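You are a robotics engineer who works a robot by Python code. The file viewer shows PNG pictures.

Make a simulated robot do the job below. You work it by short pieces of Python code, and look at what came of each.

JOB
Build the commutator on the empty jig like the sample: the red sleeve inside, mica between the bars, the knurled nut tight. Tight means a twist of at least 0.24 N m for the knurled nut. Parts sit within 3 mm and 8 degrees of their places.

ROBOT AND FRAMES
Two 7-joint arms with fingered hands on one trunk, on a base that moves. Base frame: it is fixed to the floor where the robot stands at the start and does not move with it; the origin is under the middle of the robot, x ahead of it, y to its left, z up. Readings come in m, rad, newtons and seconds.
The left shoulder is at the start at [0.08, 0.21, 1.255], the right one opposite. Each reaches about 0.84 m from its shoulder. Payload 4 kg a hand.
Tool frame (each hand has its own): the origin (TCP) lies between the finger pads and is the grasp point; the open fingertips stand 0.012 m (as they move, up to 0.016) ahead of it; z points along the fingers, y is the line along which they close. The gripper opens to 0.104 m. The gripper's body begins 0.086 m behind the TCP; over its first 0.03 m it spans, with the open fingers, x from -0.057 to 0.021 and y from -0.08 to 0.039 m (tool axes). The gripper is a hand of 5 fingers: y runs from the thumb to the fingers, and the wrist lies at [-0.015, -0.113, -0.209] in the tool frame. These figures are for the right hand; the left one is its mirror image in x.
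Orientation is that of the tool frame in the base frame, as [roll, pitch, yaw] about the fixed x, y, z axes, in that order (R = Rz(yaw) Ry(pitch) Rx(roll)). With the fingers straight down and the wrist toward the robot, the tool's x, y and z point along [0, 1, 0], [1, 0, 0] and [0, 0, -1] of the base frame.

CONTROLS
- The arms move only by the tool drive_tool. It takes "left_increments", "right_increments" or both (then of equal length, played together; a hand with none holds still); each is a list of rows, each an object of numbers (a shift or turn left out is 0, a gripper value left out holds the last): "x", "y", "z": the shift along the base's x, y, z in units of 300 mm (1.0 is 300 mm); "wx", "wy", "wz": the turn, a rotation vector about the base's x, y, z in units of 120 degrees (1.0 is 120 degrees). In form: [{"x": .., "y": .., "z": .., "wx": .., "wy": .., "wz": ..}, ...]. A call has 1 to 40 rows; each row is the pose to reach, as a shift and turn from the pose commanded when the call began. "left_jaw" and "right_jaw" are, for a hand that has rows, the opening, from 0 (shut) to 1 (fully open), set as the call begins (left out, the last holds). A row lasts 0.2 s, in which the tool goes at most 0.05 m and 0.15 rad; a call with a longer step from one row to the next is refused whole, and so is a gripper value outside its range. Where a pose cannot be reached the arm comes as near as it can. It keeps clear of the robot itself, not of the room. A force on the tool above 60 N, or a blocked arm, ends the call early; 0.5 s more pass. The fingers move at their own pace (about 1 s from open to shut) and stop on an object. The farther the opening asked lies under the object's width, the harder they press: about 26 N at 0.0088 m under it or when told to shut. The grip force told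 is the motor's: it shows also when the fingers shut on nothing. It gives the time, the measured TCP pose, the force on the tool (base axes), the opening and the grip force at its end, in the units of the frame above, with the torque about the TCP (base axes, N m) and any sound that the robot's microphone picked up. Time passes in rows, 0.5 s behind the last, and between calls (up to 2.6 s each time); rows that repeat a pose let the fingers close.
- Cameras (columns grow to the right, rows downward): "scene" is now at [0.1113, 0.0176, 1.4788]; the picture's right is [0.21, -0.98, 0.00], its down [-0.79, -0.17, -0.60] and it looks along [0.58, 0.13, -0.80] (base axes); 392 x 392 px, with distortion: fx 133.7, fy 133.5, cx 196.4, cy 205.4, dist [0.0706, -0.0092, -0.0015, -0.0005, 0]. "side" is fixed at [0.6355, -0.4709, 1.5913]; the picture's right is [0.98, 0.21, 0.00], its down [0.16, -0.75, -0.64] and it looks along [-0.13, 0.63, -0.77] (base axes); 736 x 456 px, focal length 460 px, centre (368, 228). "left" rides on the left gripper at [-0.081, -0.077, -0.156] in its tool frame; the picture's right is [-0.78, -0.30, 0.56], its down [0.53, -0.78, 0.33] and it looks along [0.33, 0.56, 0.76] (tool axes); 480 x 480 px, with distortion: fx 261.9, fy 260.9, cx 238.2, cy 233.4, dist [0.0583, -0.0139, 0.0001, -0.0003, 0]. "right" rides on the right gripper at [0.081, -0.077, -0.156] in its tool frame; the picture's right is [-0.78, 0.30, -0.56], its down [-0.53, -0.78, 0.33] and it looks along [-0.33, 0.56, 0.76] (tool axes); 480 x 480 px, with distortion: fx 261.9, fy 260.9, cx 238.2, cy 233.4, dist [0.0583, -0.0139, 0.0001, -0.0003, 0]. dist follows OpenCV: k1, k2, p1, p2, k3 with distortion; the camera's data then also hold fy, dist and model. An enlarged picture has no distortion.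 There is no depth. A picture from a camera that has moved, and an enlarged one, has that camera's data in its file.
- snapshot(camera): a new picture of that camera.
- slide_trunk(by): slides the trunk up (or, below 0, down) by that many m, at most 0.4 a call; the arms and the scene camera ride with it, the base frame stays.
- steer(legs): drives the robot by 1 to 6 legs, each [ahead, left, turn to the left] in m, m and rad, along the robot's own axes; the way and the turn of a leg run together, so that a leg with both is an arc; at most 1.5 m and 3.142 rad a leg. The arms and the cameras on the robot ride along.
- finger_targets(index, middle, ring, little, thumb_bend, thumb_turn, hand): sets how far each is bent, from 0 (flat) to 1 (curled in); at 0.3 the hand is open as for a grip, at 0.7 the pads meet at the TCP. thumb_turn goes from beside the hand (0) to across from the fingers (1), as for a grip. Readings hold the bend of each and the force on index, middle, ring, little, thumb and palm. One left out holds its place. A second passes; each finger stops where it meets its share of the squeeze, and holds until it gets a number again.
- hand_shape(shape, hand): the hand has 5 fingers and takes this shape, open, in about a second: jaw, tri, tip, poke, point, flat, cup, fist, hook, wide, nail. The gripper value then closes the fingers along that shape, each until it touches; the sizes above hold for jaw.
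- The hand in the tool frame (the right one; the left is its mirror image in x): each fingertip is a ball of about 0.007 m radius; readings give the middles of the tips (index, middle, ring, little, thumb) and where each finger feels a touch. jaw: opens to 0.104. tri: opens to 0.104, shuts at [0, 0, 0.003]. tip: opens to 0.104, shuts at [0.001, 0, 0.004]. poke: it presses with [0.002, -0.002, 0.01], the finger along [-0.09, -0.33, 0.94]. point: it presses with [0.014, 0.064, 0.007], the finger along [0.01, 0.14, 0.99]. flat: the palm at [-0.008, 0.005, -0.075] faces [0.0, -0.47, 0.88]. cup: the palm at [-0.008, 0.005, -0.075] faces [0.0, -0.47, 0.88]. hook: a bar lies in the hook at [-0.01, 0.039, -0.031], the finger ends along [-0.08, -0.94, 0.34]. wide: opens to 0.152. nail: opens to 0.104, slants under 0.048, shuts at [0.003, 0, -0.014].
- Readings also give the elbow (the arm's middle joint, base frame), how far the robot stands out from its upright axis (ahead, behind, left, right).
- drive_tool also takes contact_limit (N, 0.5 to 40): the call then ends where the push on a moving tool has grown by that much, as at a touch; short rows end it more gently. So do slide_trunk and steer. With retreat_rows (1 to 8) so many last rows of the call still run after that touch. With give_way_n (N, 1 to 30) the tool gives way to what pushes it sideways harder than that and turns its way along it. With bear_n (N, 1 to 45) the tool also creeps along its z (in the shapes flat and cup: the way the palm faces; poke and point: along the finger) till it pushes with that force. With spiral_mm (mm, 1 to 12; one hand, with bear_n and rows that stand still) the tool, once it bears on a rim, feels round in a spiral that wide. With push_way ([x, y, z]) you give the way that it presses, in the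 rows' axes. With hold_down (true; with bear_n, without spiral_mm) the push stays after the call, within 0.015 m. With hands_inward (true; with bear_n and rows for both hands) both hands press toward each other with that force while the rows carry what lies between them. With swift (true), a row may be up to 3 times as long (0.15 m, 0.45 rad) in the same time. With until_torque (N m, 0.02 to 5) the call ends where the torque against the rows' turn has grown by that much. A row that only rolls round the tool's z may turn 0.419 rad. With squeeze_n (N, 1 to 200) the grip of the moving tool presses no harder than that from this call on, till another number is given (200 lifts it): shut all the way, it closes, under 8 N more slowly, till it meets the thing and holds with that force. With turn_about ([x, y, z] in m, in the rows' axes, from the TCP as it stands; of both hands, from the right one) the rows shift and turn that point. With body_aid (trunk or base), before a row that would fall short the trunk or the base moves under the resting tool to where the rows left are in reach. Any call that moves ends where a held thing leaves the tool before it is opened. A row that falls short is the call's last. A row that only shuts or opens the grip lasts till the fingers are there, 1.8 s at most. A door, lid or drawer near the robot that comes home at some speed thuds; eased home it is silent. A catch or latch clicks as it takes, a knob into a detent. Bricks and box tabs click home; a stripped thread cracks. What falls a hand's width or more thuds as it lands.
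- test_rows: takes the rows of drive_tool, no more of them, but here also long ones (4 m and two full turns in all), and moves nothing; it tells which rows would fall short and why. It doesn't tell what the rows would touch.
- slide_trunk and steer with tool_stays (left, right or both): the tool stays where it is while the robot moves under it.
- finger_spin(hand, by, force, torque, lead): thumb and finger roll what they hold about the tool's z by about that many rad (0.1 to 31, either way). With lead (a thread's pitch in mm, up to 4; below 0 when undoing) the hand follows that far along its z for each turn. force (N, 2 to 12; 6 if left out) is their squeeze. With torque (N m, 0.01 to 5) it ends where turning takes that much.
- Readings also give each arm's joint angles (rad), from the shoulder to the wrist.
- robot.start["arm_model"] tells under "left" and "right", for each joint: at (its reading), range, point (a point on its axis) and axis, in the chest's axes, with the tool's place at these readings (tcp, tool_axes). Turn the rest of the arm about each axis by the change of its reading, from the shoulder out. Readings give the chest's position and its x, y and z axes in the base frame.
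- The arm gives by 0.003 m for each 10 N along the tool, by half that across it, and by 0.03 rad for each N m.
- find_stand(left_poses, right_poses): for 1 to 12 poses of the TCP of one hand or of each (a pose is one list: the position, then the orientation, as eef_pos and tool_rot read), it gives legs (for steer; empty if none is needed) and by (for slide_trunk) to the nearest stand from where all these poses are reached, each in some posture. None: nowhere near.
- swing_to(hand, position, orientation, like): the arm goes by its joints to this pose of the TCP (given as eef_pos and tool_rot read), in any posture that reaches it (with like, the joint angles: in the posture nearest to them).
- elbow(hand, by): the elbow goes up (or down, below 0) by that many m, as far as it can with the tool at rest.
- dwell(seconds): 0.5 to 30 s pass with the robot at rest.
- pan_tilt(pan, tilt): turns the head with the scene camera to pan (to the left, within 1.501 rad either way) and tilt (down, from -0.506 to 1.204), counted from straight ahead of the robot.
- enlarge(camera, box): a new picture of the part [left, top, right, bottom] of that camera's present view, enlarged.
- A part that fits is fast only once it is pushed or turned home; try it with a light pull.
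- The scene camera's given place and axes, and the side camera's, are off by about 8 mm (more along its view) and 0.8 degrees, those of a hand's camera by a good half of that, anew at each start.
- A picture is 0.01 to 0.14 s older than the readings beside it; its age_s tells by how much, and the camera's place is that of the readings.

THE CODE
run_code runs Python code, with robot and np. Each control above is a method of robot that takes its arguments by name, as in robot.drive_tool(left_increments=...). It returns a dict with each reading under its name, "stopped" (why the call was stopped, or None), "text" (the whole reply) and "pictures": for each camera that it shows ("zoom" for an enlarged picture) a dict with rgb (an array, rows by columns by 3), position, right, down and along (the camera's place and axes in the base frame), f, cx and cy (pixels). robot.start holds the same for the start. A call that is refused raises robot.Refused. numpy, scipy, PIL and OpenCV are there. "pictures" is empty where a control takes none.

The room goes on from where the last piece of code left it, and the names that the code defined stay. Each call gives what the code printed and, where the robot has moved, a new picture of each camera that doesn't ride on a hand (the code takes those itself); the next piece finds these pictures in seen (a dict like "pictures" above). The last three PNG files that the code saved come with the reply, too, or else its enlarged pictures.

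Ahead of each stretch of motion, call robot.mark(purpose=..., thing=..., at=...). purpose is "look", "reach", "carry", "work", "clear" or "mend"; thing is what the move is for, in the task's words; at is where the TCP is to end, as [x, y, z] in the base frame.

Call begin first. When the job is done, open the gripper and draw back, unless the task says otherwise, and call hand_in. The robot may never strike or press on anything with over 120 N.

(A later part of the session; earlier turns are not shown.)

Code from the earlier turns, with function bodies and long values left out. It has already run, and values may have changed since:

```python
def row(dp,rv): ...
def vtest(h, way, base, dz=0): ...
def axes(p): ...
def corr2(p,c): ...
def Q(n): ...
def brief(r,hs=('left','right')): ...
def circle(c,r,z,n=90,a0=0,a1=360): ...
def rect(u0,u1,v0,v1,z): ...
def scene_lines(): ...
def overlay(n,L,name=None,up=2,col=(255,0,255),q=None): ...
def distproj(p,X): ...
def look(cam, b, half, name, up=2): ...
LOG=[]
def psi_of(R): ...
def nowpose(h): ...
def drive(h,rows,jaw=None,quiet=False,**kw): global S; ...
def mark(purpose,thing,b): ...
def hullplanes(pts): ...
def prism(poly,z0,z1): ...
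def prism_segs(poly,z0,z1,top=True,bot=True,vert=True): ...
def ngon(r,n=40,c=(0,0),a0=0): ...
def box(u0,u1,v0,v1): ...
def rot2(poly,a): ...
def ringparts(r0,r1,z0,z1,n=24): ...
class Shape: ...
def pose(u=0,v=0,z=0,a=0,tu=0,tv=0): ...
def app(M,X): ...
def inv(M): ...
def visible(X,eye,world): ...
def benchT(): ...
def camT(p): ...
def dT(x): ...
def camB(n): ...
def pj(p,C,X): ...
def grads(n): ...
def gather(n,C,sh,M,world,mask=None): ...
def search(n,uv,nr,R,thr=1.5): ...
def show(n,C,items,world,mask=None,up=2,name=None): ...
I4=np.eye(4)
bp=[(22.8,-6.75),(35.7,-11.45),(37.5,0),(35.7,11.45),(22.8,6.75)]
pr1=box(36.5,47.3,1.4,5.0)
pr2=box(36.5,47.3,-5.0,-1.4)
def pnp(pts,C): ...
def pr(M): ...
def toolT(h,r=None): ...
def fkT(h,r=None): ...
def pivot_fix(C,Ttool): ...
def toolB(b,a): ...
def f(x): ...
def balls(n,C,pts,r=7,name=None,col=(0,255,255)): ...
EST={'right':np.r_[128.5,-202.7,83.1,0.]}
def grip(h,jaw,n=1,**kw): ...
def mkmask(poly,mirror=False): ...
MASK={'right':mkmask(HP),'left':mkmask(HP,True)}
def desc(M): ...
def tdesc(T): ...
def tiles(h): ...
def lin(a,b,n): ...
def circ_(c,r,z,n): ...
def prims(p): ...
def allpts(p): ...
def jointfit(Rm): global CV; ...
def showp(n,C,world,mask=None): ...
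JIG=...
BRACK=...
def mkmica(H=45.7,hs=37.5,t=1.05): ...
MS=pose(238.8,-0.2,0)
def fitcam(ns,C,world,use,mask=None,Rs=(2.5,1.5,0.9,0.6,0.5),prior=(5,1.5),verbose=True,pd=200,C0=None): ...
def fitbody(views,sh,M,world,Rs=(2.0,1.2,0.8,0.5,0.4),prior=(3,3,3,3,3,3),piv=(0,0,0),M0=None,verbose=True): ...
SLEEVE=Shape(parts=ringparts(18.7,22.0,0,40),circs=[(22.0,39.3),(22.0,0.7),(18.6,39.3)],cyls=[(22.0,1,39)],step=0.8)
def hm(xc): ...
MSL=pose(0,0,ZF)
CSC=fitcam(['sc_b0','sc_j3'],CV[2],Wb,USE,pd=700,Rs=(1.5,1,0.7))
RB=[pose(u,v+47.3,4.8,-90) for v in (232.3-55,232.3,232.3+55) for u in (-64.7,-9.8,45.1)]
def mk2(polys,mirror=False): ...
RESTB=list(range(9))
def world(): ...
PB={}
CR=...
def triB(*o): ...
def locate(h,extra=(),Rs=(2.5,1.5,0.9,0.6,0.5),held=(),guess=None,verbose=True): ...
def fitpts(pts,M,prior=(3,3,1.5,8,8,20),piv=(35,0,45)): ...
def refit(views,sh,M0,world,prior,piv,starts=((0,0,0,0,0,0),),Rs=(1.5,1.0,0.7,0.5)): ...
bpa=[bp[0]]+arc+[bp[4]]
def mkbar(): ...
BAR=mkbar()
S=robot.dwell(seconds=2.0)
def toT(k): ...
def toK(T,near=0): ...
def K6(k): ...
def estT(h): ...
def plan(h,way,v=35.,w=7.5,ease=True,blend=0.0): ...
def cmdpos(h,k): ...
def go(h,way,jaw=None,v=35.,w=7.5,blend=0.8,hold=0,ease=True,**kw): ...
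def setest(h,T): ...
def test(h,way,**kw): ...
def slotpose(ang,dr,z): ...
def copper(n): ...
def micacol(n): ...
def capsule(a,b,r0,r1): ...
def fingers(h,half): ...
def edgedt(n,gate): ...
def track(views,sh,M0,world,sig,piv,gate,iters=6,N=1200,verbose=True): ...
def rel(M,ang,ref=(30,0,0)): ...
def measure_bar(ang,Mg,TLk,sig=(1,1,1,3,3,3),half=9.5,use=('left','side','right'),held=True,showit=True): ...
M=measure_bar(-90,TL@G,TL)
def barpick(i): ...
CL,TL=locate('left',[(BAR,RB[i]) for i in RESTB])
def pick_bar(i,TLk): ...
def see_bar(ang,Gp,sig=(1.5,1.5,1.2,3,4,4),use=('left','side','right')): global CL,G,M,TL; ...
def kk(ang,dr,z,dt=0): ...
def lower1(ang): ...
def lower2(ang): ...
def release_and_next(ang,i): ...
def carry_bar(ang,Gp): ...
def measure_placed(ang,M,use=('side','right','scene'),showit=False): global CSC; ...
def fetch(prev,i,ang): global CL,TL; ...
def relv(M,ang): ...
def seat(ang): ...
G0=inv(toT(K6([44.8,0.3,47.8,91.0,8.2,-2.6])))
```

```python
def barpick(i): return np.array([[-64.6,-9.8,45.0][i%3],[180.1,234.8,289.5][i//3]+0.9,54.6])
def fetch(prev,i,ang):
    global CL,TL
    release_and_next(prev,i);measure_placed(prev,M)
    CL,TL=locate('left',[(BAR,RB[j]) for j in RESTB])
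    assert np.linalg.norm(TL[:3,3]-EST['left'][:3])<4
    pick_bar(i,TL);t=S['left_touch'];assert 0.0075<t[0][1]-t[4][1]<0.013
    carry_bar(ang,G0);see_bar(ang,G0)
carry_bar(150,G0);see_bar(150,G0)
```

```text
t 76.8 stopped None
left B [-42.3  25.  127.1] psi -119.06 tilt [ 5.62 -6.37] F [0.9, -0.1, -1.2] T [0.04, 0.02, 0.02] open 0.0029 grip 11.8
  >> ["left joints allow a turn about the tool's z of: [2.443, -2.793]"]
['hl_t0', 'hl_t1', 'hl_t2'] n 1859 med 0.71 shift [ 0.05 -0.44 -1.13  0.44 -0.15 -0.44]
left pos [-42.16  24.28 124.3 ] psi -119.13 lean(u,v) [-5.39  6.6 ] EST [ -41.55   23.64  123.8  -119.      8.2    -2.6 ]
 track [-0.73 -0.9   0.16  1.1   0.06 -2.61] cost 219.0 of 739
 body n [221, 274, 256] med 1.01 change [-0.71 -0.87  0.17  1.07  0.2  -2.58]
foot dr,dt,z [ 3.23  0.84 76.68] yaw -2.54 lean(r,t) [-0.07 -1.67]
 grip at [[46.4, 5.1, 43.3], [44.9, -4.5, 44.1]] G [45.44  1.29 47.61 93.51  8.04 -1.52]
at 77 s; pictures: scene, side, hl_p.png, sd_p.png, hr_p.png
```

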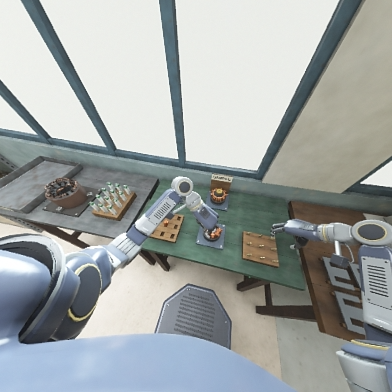

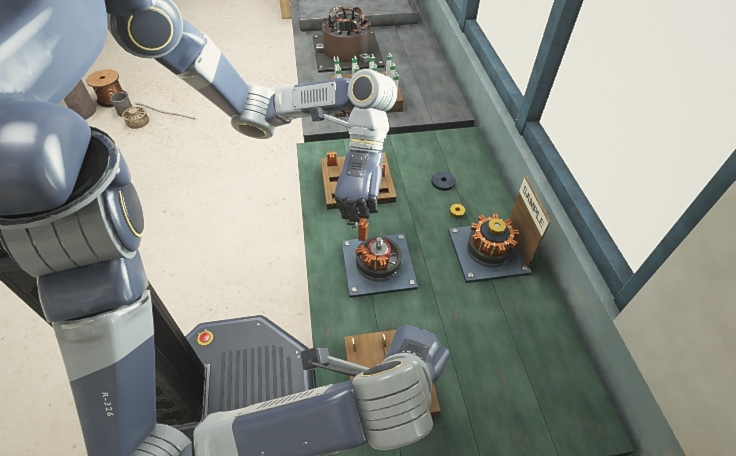

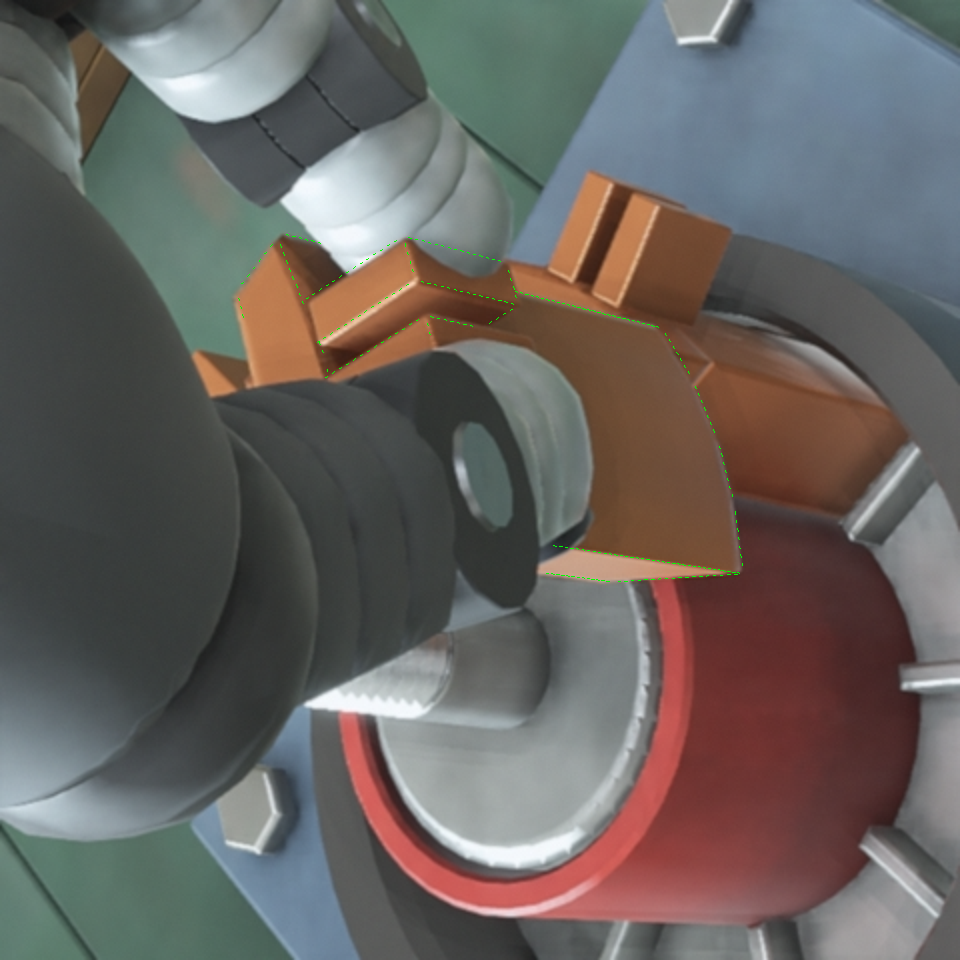

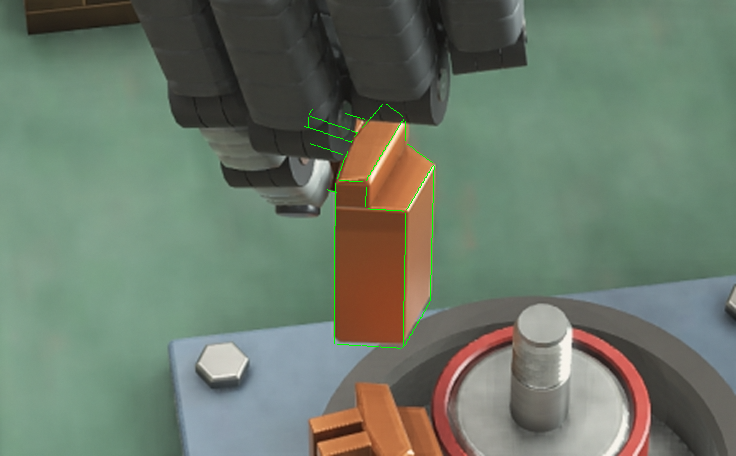

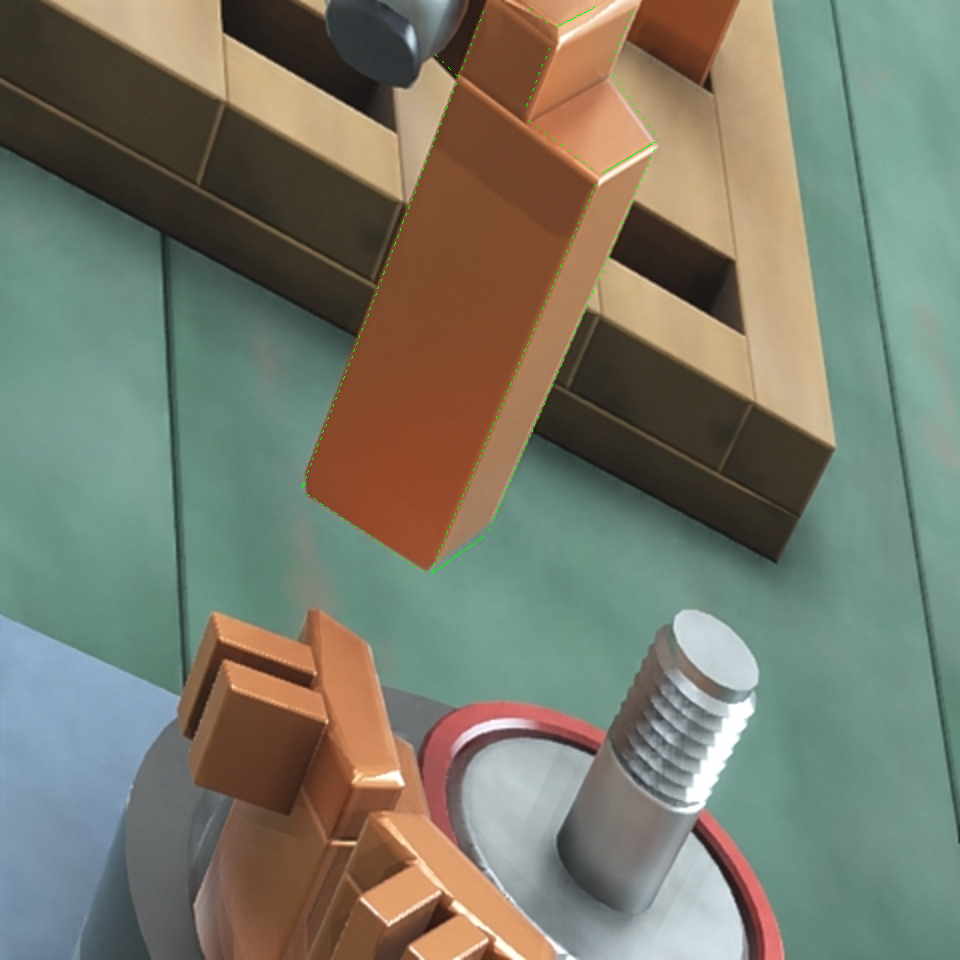

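```python
seat(150)
```

```text
t 78.8 stopped None
left B [-41.8  24.   90.6] psi -116.76 tilt [ 6.95 -4.36] F [-0.6, 0.3, -2.4] T [0.03, 0.04, 0.0] open 0.0048 grip 12.3
  >> ["left joints allow a turn about the tool's z of: [2.443, -2.094]"]
['hl_t0', 'hl_t1', 'hl_t2'] n 1521 med 0.59 shift [ 1.28  0.96  0.62 -0.11  0.05  0.25]
left pos [-40.68  22.86  88.21] psi -116.72 lean(u,v) [-6.7   4.82] EST [ -41.04   22.2    89.61 -116.49    8.04   -1.52]
 track [ 0.5   0.33  0.09 -1.74 -0.69  3.45] cost 311.0 of 803
 body n [206, 214, 243] med 0.95 change [ 0.48  0.27  0.08 -2.16 -1.45  3.94]
foot dr,dt,z [ 2.82 -3.26 40.43] yaw 3.86 lean(r,t) [-1.39  2.33]
 grip at [[45.5, 4.5, 43.8], [45.6, -4.3, 44.5]] G [45.09  0.86 47.54 89.7   9.43 -3.72]
Traceback (most recent call last):
  File "code62", line 1, in <module>
    seat(150)
    ~~~~^^^^^
  File "code58", line 6, in seat
    assert not S['stopped'] and abs(r[1])<2 and abs(r[3])<5 and abs(r[2]-42)<3
           ^^^^^^^^^^^^^^^^^^^^^^^^^^^^^^^^^^^^^^^^^^^^^^^^^^^^^^^^^^^^^^^^^^^
AssertionError
at 79 s; pictures: scene, side, hl_p.png, sd_p.png, hr_p.png
```

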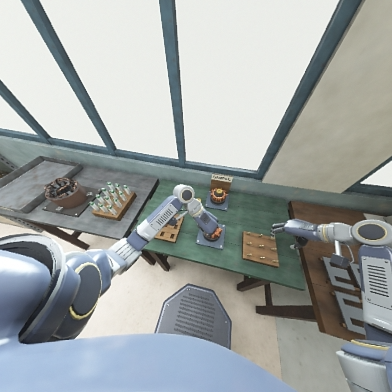

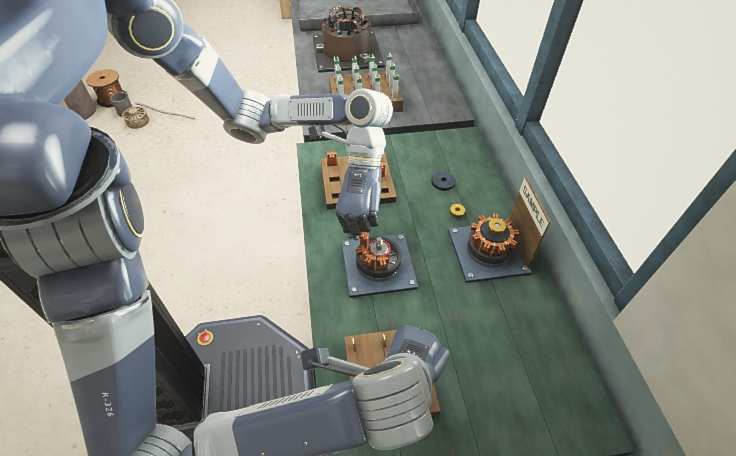

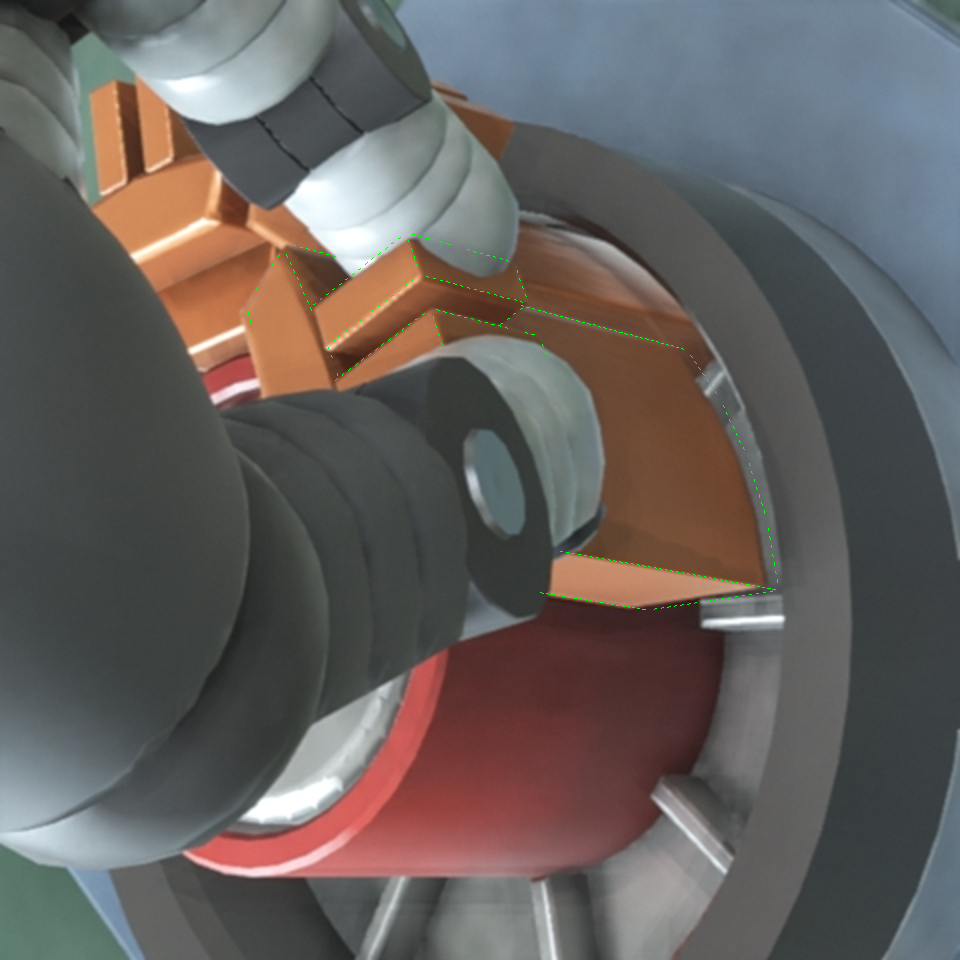

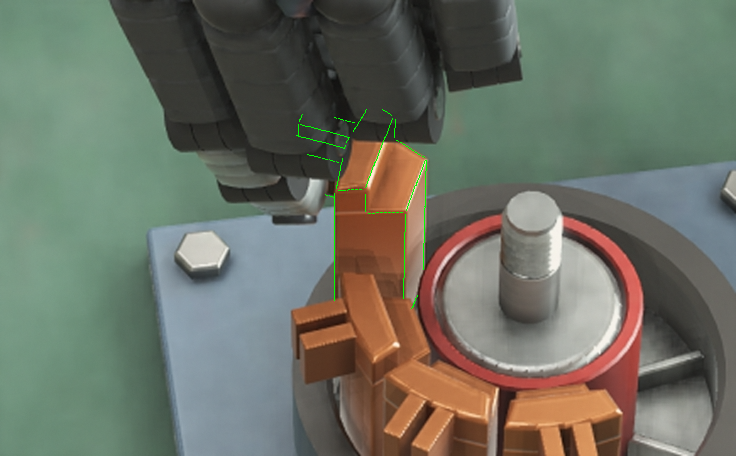

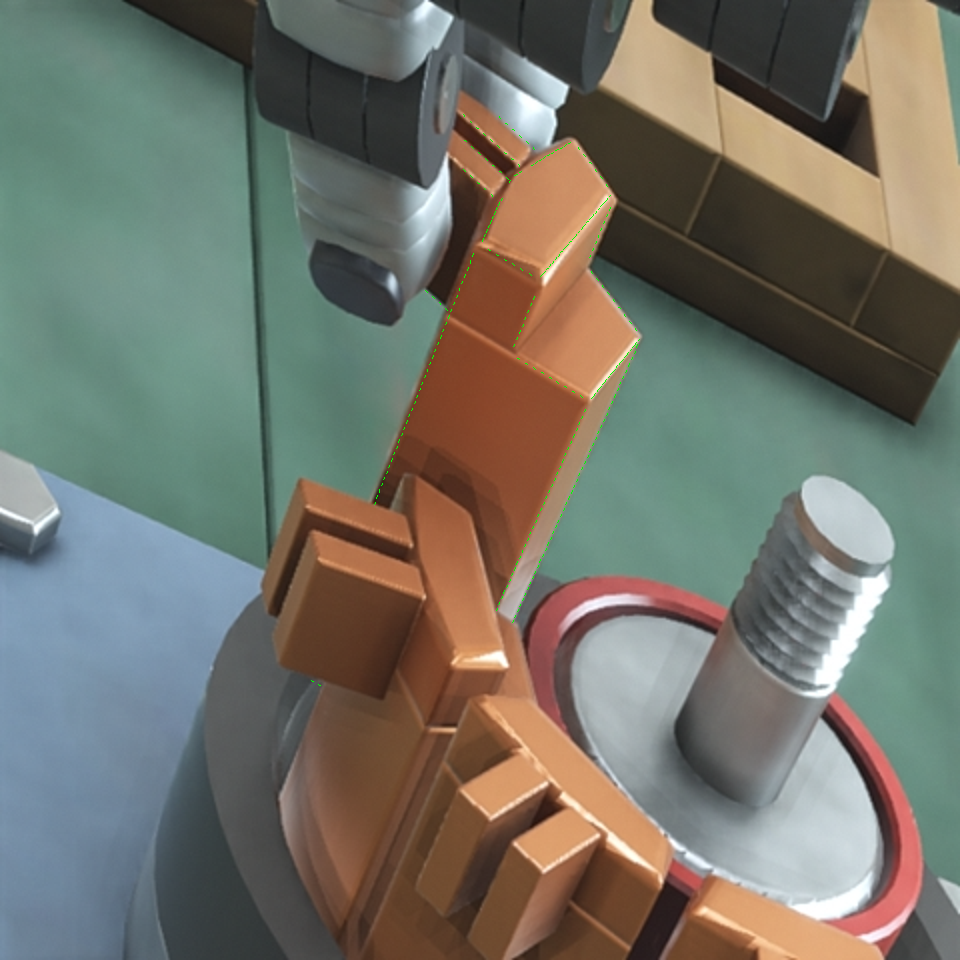

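```python
lp=[(29.6,-9.2),(35.7,-11.45),(37.5,0),(35.7,11.45),(29.6,9.2)]
lpt=[(29.9,-9.0),(35.5,-11.1),(37.2,0),(35.5,11.1),(29.9,9.0)]
def mkbar():
    bs=[([*bp[i],1],[*bp[i],41.2]) for i in (0,4)]+[([*bp[i],1],[*bp[i],49]) for i in (1,3)]+[([*bp[0],41.5],[*bp[4],41.5]),([*bp[0],41.5],[*lp[0],41.5]),([*bp[4],41.5],[*lp[4],41.5])]
    bs+=prism_segs(bpa,0.45,1,top=False,vert=False)
    bs+=prism_segs(lpt,42,49.3,bot=False,vert=False)+[([*lp[i],42],[*lp[i],48.5]) for i in (0,4)]
    for pr_ in (pr1,pr2): bs+=[s for s in prism_segs(pr_,38,49.8) if max(s[0][0],s[1][0])>40]
    return Shape(parts=[prism(bpa,0.4,41.5),prism(lp,41,49.2),prism(pr1,38,49.8),prism(pr2,38,49.8)],segs=bs,step=0.7)
BAR=mkbar()
for t in range(2):
    M=measure_bar(150,M@dT([44,0,45,0,1.0*(t==0),0])@dT([-44,0,-45,0,0,0]),TL,sig=(0.7,0.7,0.7,1.5,1.5,2))
G=inv(TL)@M;print(S['left_fingertips'])
for l in LOG[-16:]: print(l['t'],np.round(np.array(l['left_fingertips'])[[0,4]]*1000,1).tolist(),l['left_bend'],l['left_finger forces'][0])
```

```text
track [ 0.3  -0.13  0.15  0.56 -0.08  0.05] cost 291.0 of 828
 body n [232, 213, 245] med 1.03 change [ 0.35 -0.22  0.31  0.7  -0.05 -0.  ]
foot dr,dt,z [ 2.39 -2.93 40.96] yaw 3.82 lean(r,t) [-0.39  1.69]
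 track [ 0.03  0.03 -0.1   0.03  0.1   0.37] cost 289.0 of 833
 body n [226, 212, 242] med 1.08 change [ 0.05 -0.08 -0.19  0.17  0.21  0.16]
foot dr,dt,z [ 2.28 -2.93 40.82] yaw 3.96 lean(r,t) [-0.17  1.54]
[[-0.0015, 0.0076, 0.0041], [0.0079, -0.0025, -0.0587], [0.0242, -0.0037, -0.0656], [0.0367, -0.0045, -0.0717], [-0.0006, -0.0108, 0.0031]]
46.1 [[-2.3, 9.6, 4.0], [-0.5, -9.4, 2.2]] [0.68, 1.0, 1.0, 1.0, 0.67, 1.0] 10.6
48.4 [[-2.3, 9.6, 4.0], [-0.5, -9.2, 3.1]] [0.68, 1.0, 1.0, 1.0, 0.67, 1.0] 10.2
50.2 [[-2.3, 9.6, 4.0], [-0.5, -9.2, 3.1]] [0.68, 1.0, 1.0, 1.0, 0.67, 1.0] 10.3
51.7 [[0.5, 16.9, 4.3], [0.0, -15.9, 3.1]] [0.62, 0.95, 0.97, 0.98, 0.63, 1.0] 0.0
54.4 [[0.5, 16.9, 4.3], [0.0, -15.9, 3.1]] [0.62, 0.93, 0.95, 0.96, 0.63, 1.0] 0.0
55.5 [[0.5, 16.9, 4.3], [0.0, -15.9, 3.1]] [0.62, 0.93, 0.95, 0.96, 0.63, 1.0] 0.1
57.0 [[-0.8, 8.6, 3.7], [0.0, -11.4, 2.9]] [0.68, 0.97, 0.99, 1.0, 0.67, 1.0] 11.3
60.6 [[-0.8, 8.6, 3.7], [0.0, -11.4, 2.9]] [0.68, 1.0, 1.0, 1.0, 0.67, 1.0] 11.1
62.5 [[-0.8, 8.6, 3.7], [-0.6, -9.6, 2.8]] [0.67, 1.0, 1.0, 1.0, 0.68, 1.0] 10.7
64.5 [[-0.8, 8.6, 3.7], [0.0, -9.6, 2.7]] [0.67, 1.0, 1.0, 1.0, 0.68, 1.0] 11.2
66.2 [[-0.3, 16.0, 3.8], [0.1, -17.6, 3.4]] [0.62, 0.94, 0.95, 0.97, 0.62, 1.0] 0.0
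69.7 [[-0.3, 16.0, 3.8], [0.1, -17.6, 3.4]] [0.62, 0.93, 0.95, 0.96, 0.62, 1.0] 0.0
70.9 [[-0.3, 16.0, 3.8], [0.1, -17.6, 3.4]] [0.62, 0.93, 0.95, 0.96, 0.62, 1.0] 0.1
72.2 [[-1.5, 7.6, 4.1], [-0.1, -10.7, 3.0]] [0.68, 0.96, 0.98, 0.99, 0.68, 1.0] 12.0
76.8 [[-1.5, 7.6, 4.1], [-0.1, -10.7, 3.0]] [0.68, 1.0, 1.0, 1.0, 0.68, 1.0] 11.7
78.8 [[-1.5, 7.6, 4.1], [-0.6, -10.8, 3.1]] [0.68, 1.0, 1.0, 1.0, 0.67, 1.0] 12.1
at 79 s; pictures: hl_p.png, sd_p.png, hr_p.png
```

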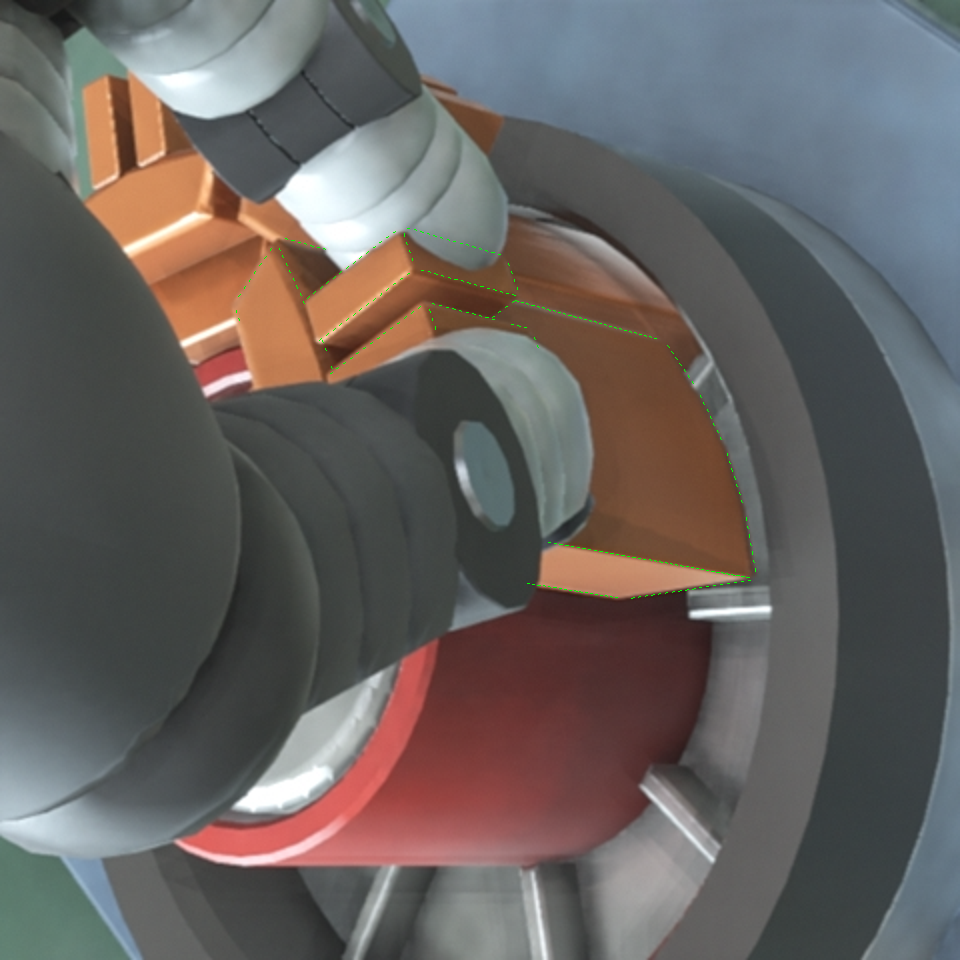

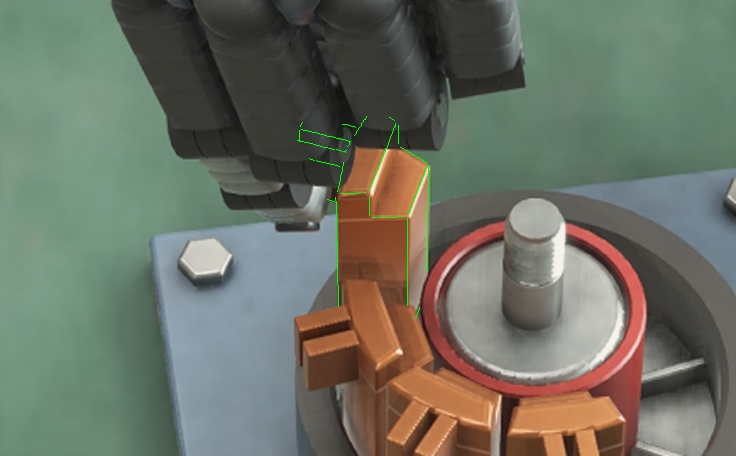

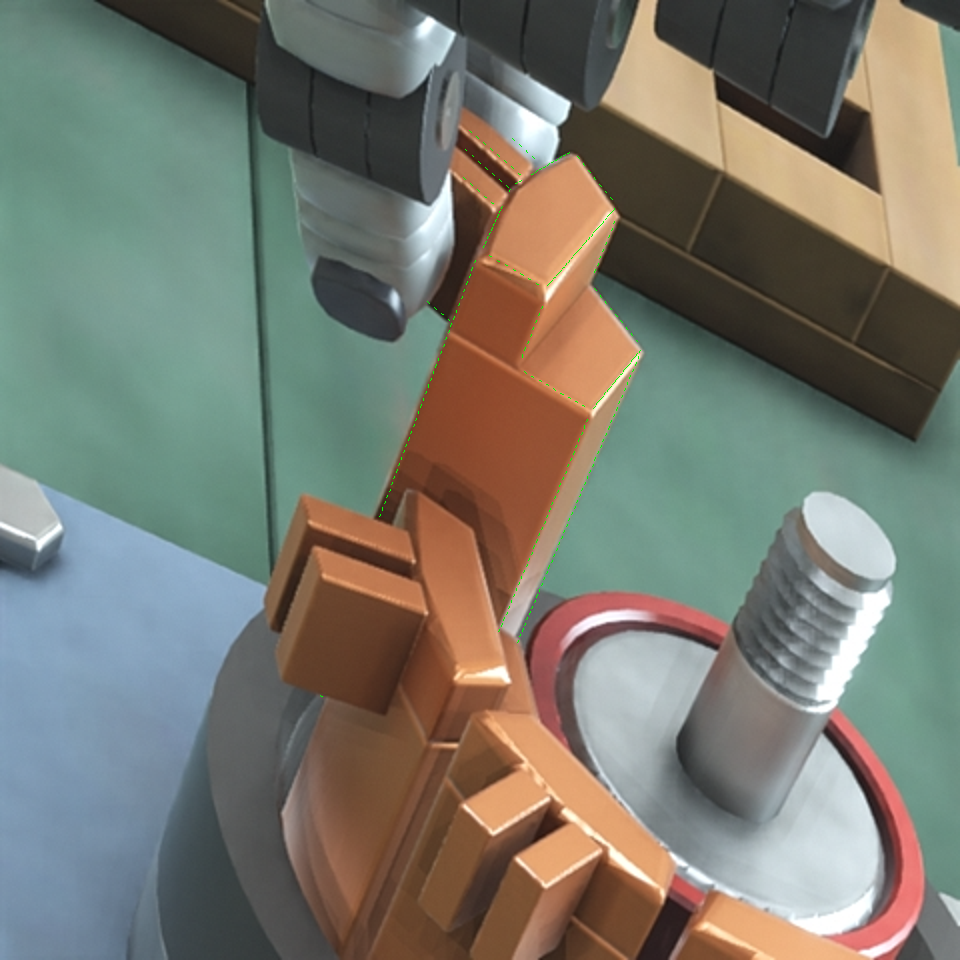

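```python
def lower2(ang):
    r=relv(M,ang)
    go('left',[kk(ang,0.6,min(r[2]-1.5,39.5)),kk(ang,0.4,19.3)],v=5,w=2.5,blend=0.3,hold=2,contact_limit=4)
    print(S.get('left_mean force'),S['left_finger forces'])
    see_bar(ang,G,sig=(1,1,1.2,2,2,2))
def seat(ang):
    lower1(ang);r=relv(M,ang)
    assert not S['stopped'] and abs(r[1])<3.2 and abs(r[3])<5 and abs(r[2]-42)<3
    lower2(ang)
lower2(150)
```

```text
t 81.2 stopped None
left B [-40.5  21.6  68.9] psi -120.66 tilt [ 5.69 -6.54] F [-0.5, 0.2, -0.4] T [0.0, 0.05, 0.02] open 0.0048 grip 12.3
  >> ["left joints allow a turn about the tool's z of: [2.269, -1.745]"]
[-0.52, 0.83, 0.36] [12.1, 0.0, 0.0, 0.0, 12.2, 0.1]
['hl_t0', 'hl_t1', 'hl_t2'] n 1181 med 0.65 shift [-0.62 -0.88 -0.13  0.21 -0.18 -0.18]
left pos [-40.15  20.88  67.32] psi -120.65 lean(u,v) [-5.46  6.89] EST [ -39.6    21.5    66.72 -120.48    8.26   -2.86]
 track [-0.4   0.23  0.1   0.87  1.3   1.26] cost 198.0 of 539
 body n [146, 109, 154] med 0.82 change [-0.46  0.32  0.2   0.75  1.15  1.49]
foot dr,dt,z [-0.77  1.6  20.38] yaw 1.54 lean(r,t) [ 1.14 -1.06]
 grip at [[46.7, 5.1, 43.0], [45.2, -4.4, 43.5]] G [45.08  0.86 47.24 88.01  7.09 -2.14]
at 81 s; pictures: scene, side, hl_p.png, sd_p.png, hr_p.png
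```

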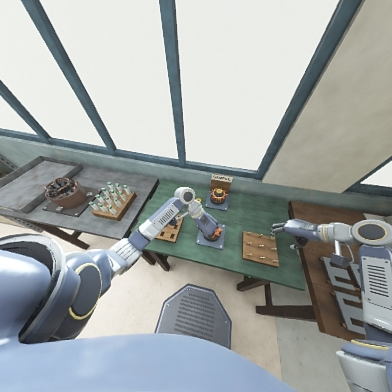

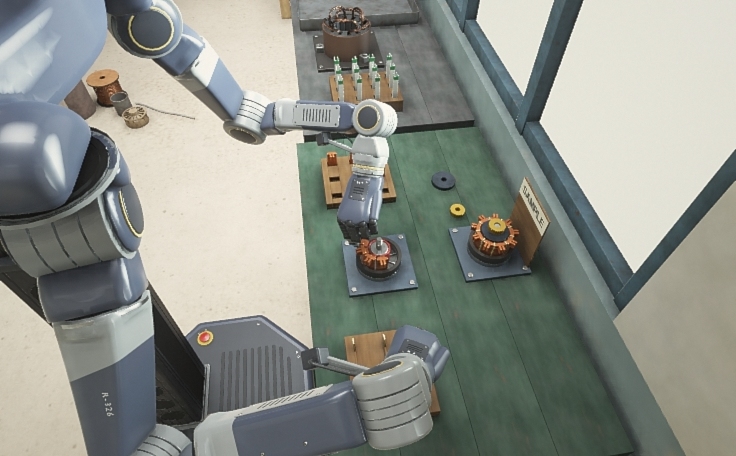

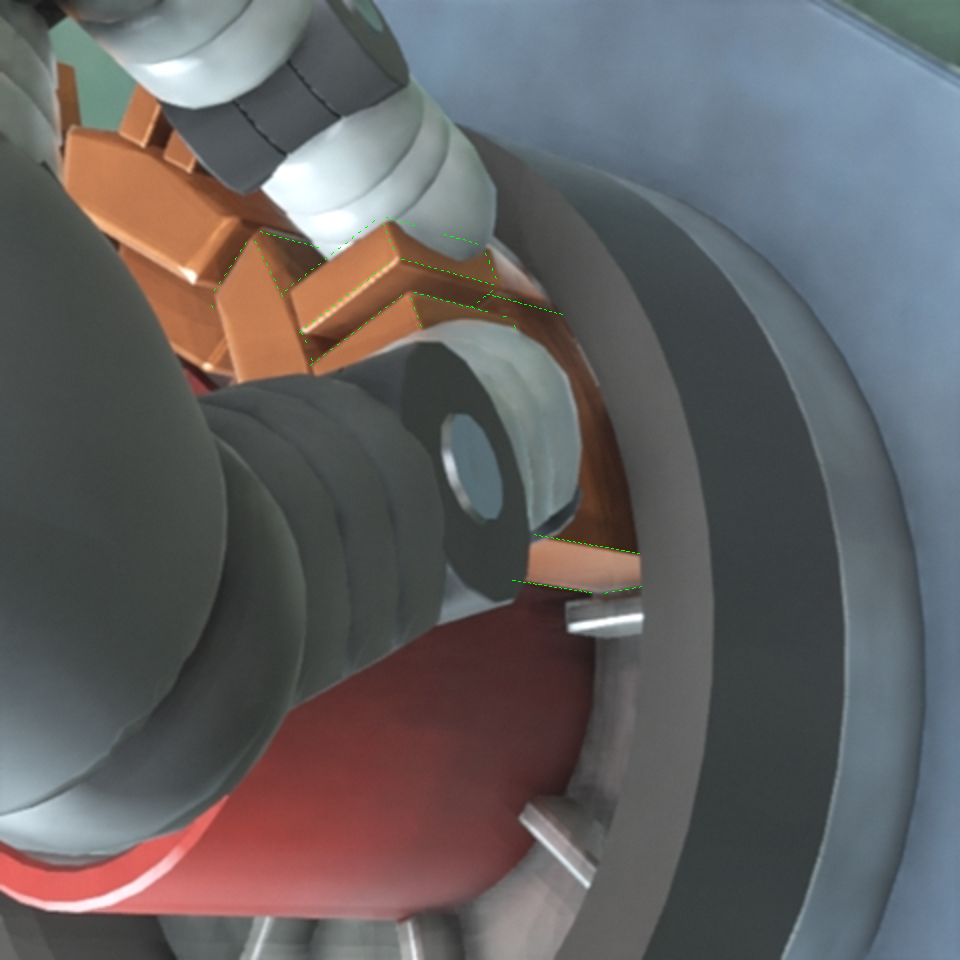

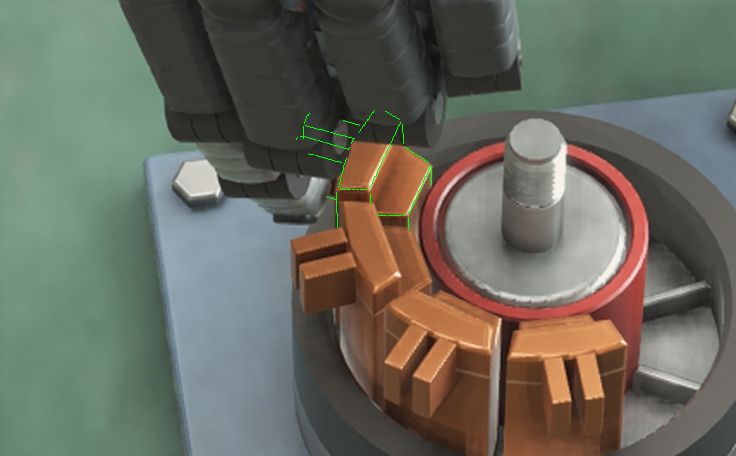

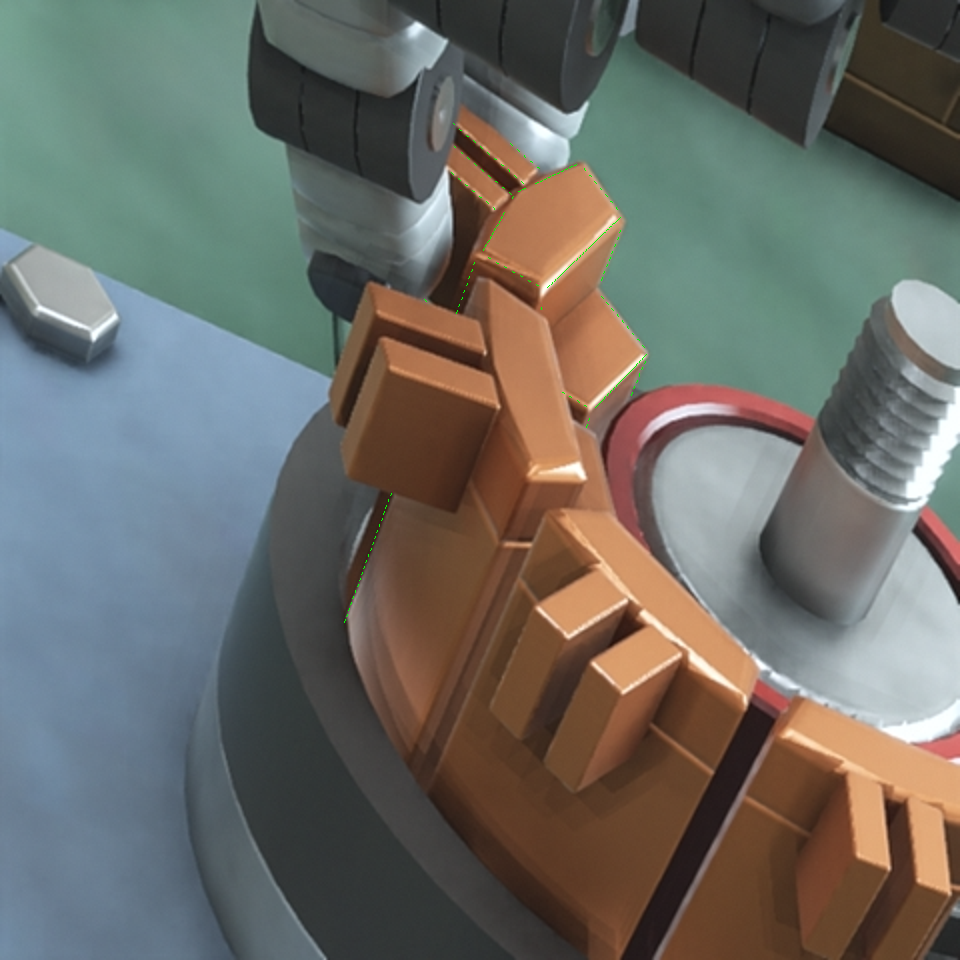

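```python
look('scene',[0,0,40],85,'sc_j3');CSC=fitcam(['sc_j3'],CSC,world()+[(BAR,M),(fingers('left',9.5),TL)],[(JIG,I4)],pd=700,Rs=(1.5,1,0.7),prior=(2,0.05))
M=measure_bar(150,M,TL,sig=(0.7,0.7,0.7,1.5,1.5,2),use=('left','side','right','scene'))
look('left',app(slotpose(130,0,22),[30,0,0]),12,'hl_z');show('hl_z',CL,[(BAR,M,(0,255,0)),(JIG,I4)],[(JIG,I4),(SLEEVE,MSL),(BAR,M)])
```

```text
['sc_j3'] n 643 med 0.35 shift [-0.12 -0.23  0.65 -0.01  0.03  0.  ]
 track [ 0.29 -0.16 -0.04  0.24  0.8  -0.66] cost 299.0 of 653
 body n [144, 101, 155, 31] med 0.86 change [ 0.43 -0.25 -0.15  0.4   1.21 -0.88]
foot dr,dt,z [-1.28  1.87 20.55] yaw 0.68 lean(r,t) [ 2.35 -1.44]
at 81 s; pictures: hr_p.png, sc_p.png, hl_z.png
```

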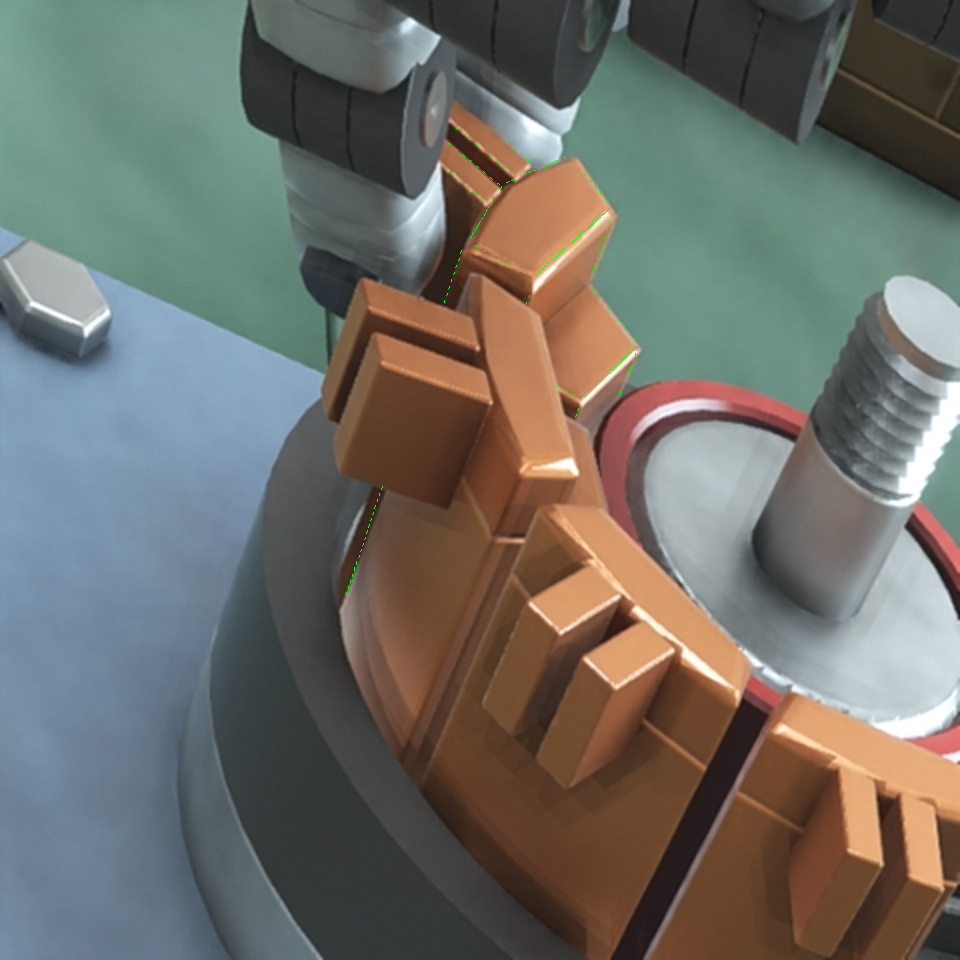

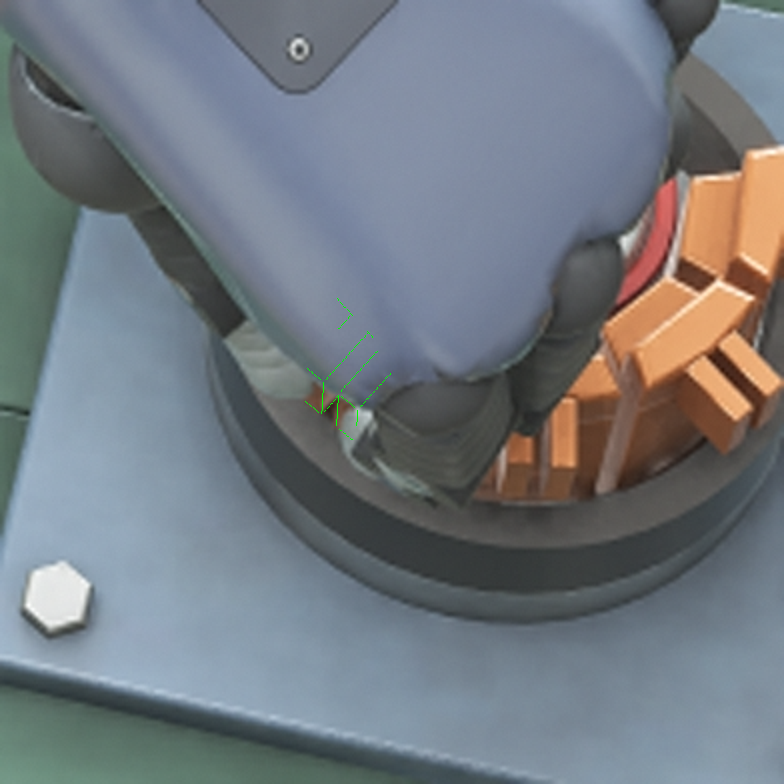

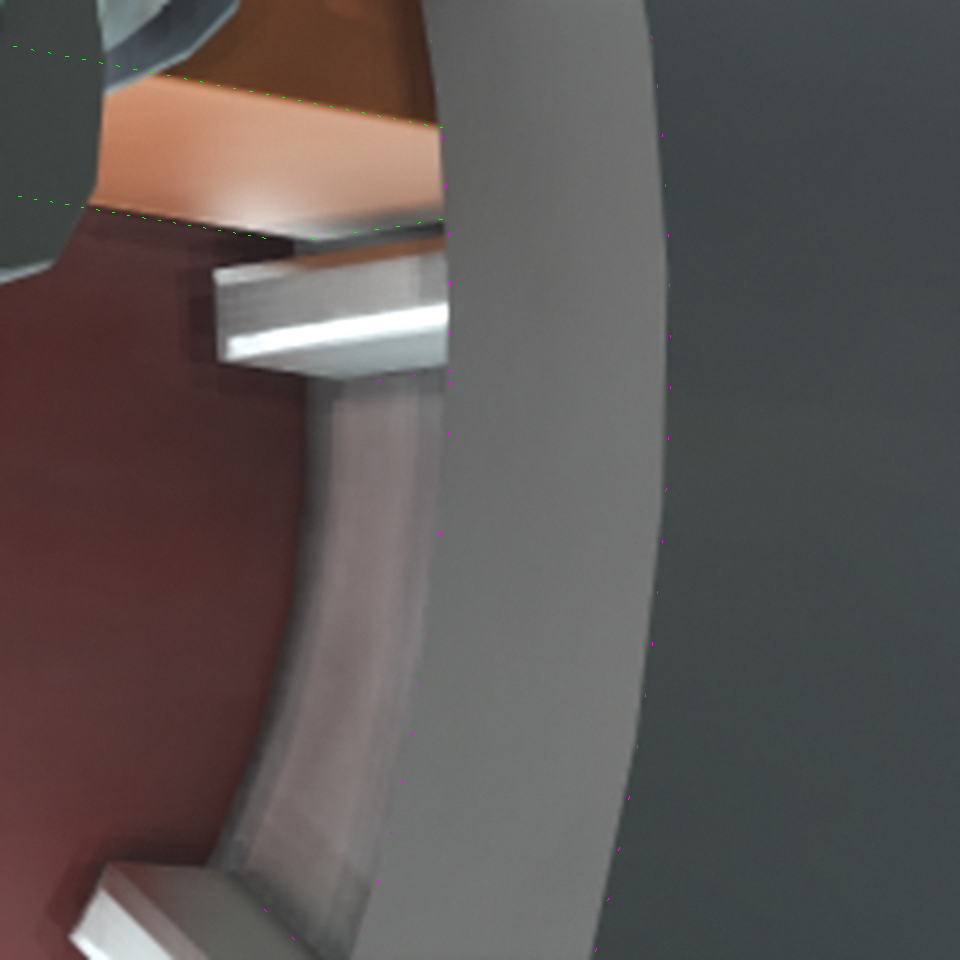

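```python
def refresh_right(extra=()):
    global CR
    look('right',[0,0,35],85,'hr_o1');look('right',[-10,200,30],90,'hr_o2');C_=CR.copy()
    CR=fitcam(['hr_o1','hr_o2'],CR,world()+list(extra),[(JIG,I4),(BRACK,I4),(JIG,MS)],MASK['right'],Rs=(1.0,0.7,0.5),prior=(2,0.15),pd=330,verbose=False)
    print(' right cam moved',(app(CR@inv(C_),[0,0,50])-[0,0,50]).round(2))
def see_bar(ang,Gp,sig=(1.5,1.5,1.2,3,4,4),use=('left','side','right')):
    global CL,TL,G,M
    CL,TL=locate('left',[(BAR,m) for m in PB.values()],held=[(BAR,estT('left')@Gp)]);setest('left',TL)
    refresh_right([(BAR,TL@Gp),(fingers('left',9.5),TL)])
    M=measure_bar(ang,TL@Gp,TL,sig=sig,use=use);G=inv(TL)@M
    print(' G',toK(inv(G)).round(2))
refresh_right([(BAR,M),(fingers('left',9.5),TL)])
G0=inv(toT(K6([44.6,0.5,47.9,91.5,8.2,-2.3])))
fetch(150,4,110)
```

```text
right cam moved [-0.04 -0.07  0.15]
  fingers [0.1, 0.1, 0.1, 0.0, 0.0, 0.0] tips [[-0.7, 16.6, 4.1], [9.5, -3.6, -49.0], [0.2, -17.0, 2.8]]
t 87.6 stopped None
left B [-10.3 236.2  72.6] psi -0.27 tilt [-0.89  0.23] F [-0.2, 0.4, -0.9] T [0.02, 0.03, -0.01] open 0.0181 grip 0.1
  >> ["left joints allow a turn about the tool's z of: [3.665, -1.396]"]
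 track [-0.06  0.33 -0.48  0.02  1.08  0.03] cost 161.0 of 689
 body n [223, 214, 380] med 0.89 change [-0.16  0.34 -0.46 -0.52  1.25 -0.29]
foot dr,dt,z [-0.64  0.   20.31] yaw -0.30 lean(r,t) [1.25 0.52]
['hl_t0', 'hl_t1', 'hl_t2'] n 1585 med 0.6 shift [ 1.53 -0.89  2.49 -0.54  0.61  0.43]
left pos [ -8.29 234.98  69.96] psi -0.23 lean(u,v) [0.89 0.07] EST [ -9.8 235.7  72.    0.    0.    0. ]
tips [[-0.7, 16.6, 4.1000000000000005], [0.2, -17.0, 2.8]]
t 90.1 stopped None
left B [-11.1 237.4  58.2] psi 0.12 tilt [0.15 0.11] F [0.3, 0.5, 0.1] T [-0.03, -0.02, -0.01] open 0.0053 grip 12.3
  >> ["left joints allow a turn about the tool's z of: [3.665, -1.396]"]
  fingers [9.2, 0.0, 0.0, 0.1, 8.9, 0.0] tips [[-0.7, 8.1, 4.5], [8.7, -2.8, -50.5], [0.4, -11.7, 2.1]]
[[-0.0012, 0.0038, 0.004], None, None, None, [-0.0006, -0.0058, 0.0037]]
t 95.9 stopped None
left B [-18.6  46.6 127.6] psi -158.66 tilt [ 0.47 -8.84] F [0.0, 0.2, -0.6] T [0.0, 0.0, 0.01] open 0.0036 grip 12.1
  >> ["left joints allow a turn about the tool's z of: [1.396, -3.491]"]
['hl_t0', 'hl_t1', 'hl_t2'] n 1859 med 0.62 shift [-0.15 -1.05 -1.4   0.75 -0.82 -0.36]
left pos [-17.35  45.48 124.75] psi -158.70 lean(u,v) [0.12 9.05] EST [ -16.75   44.56  123.9  -158.5     8.2    -2.3 ]
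 right cam moved [ 0.04 -0.02  0.05]
 track [ 0.59 -1.03 -2.14 -1.16 -0.24 -1.91] cost 226.0 of 721
 body n [209, 300, 272] med 0.96 change [ 0.7  -1.01 -2.13 -1.58 -0.6  -1.62]
foot dr,dt,z [ 5.01 -0.62 74.61] yaw -1.64 lean(r,t) [-0.33  0.45]
 G [43.91  1.37 50.07 93.22  8.73 -3.91]
at 96 s; pictures: scene, side, hl_p.png, sd_p.png, hr_p.png
```

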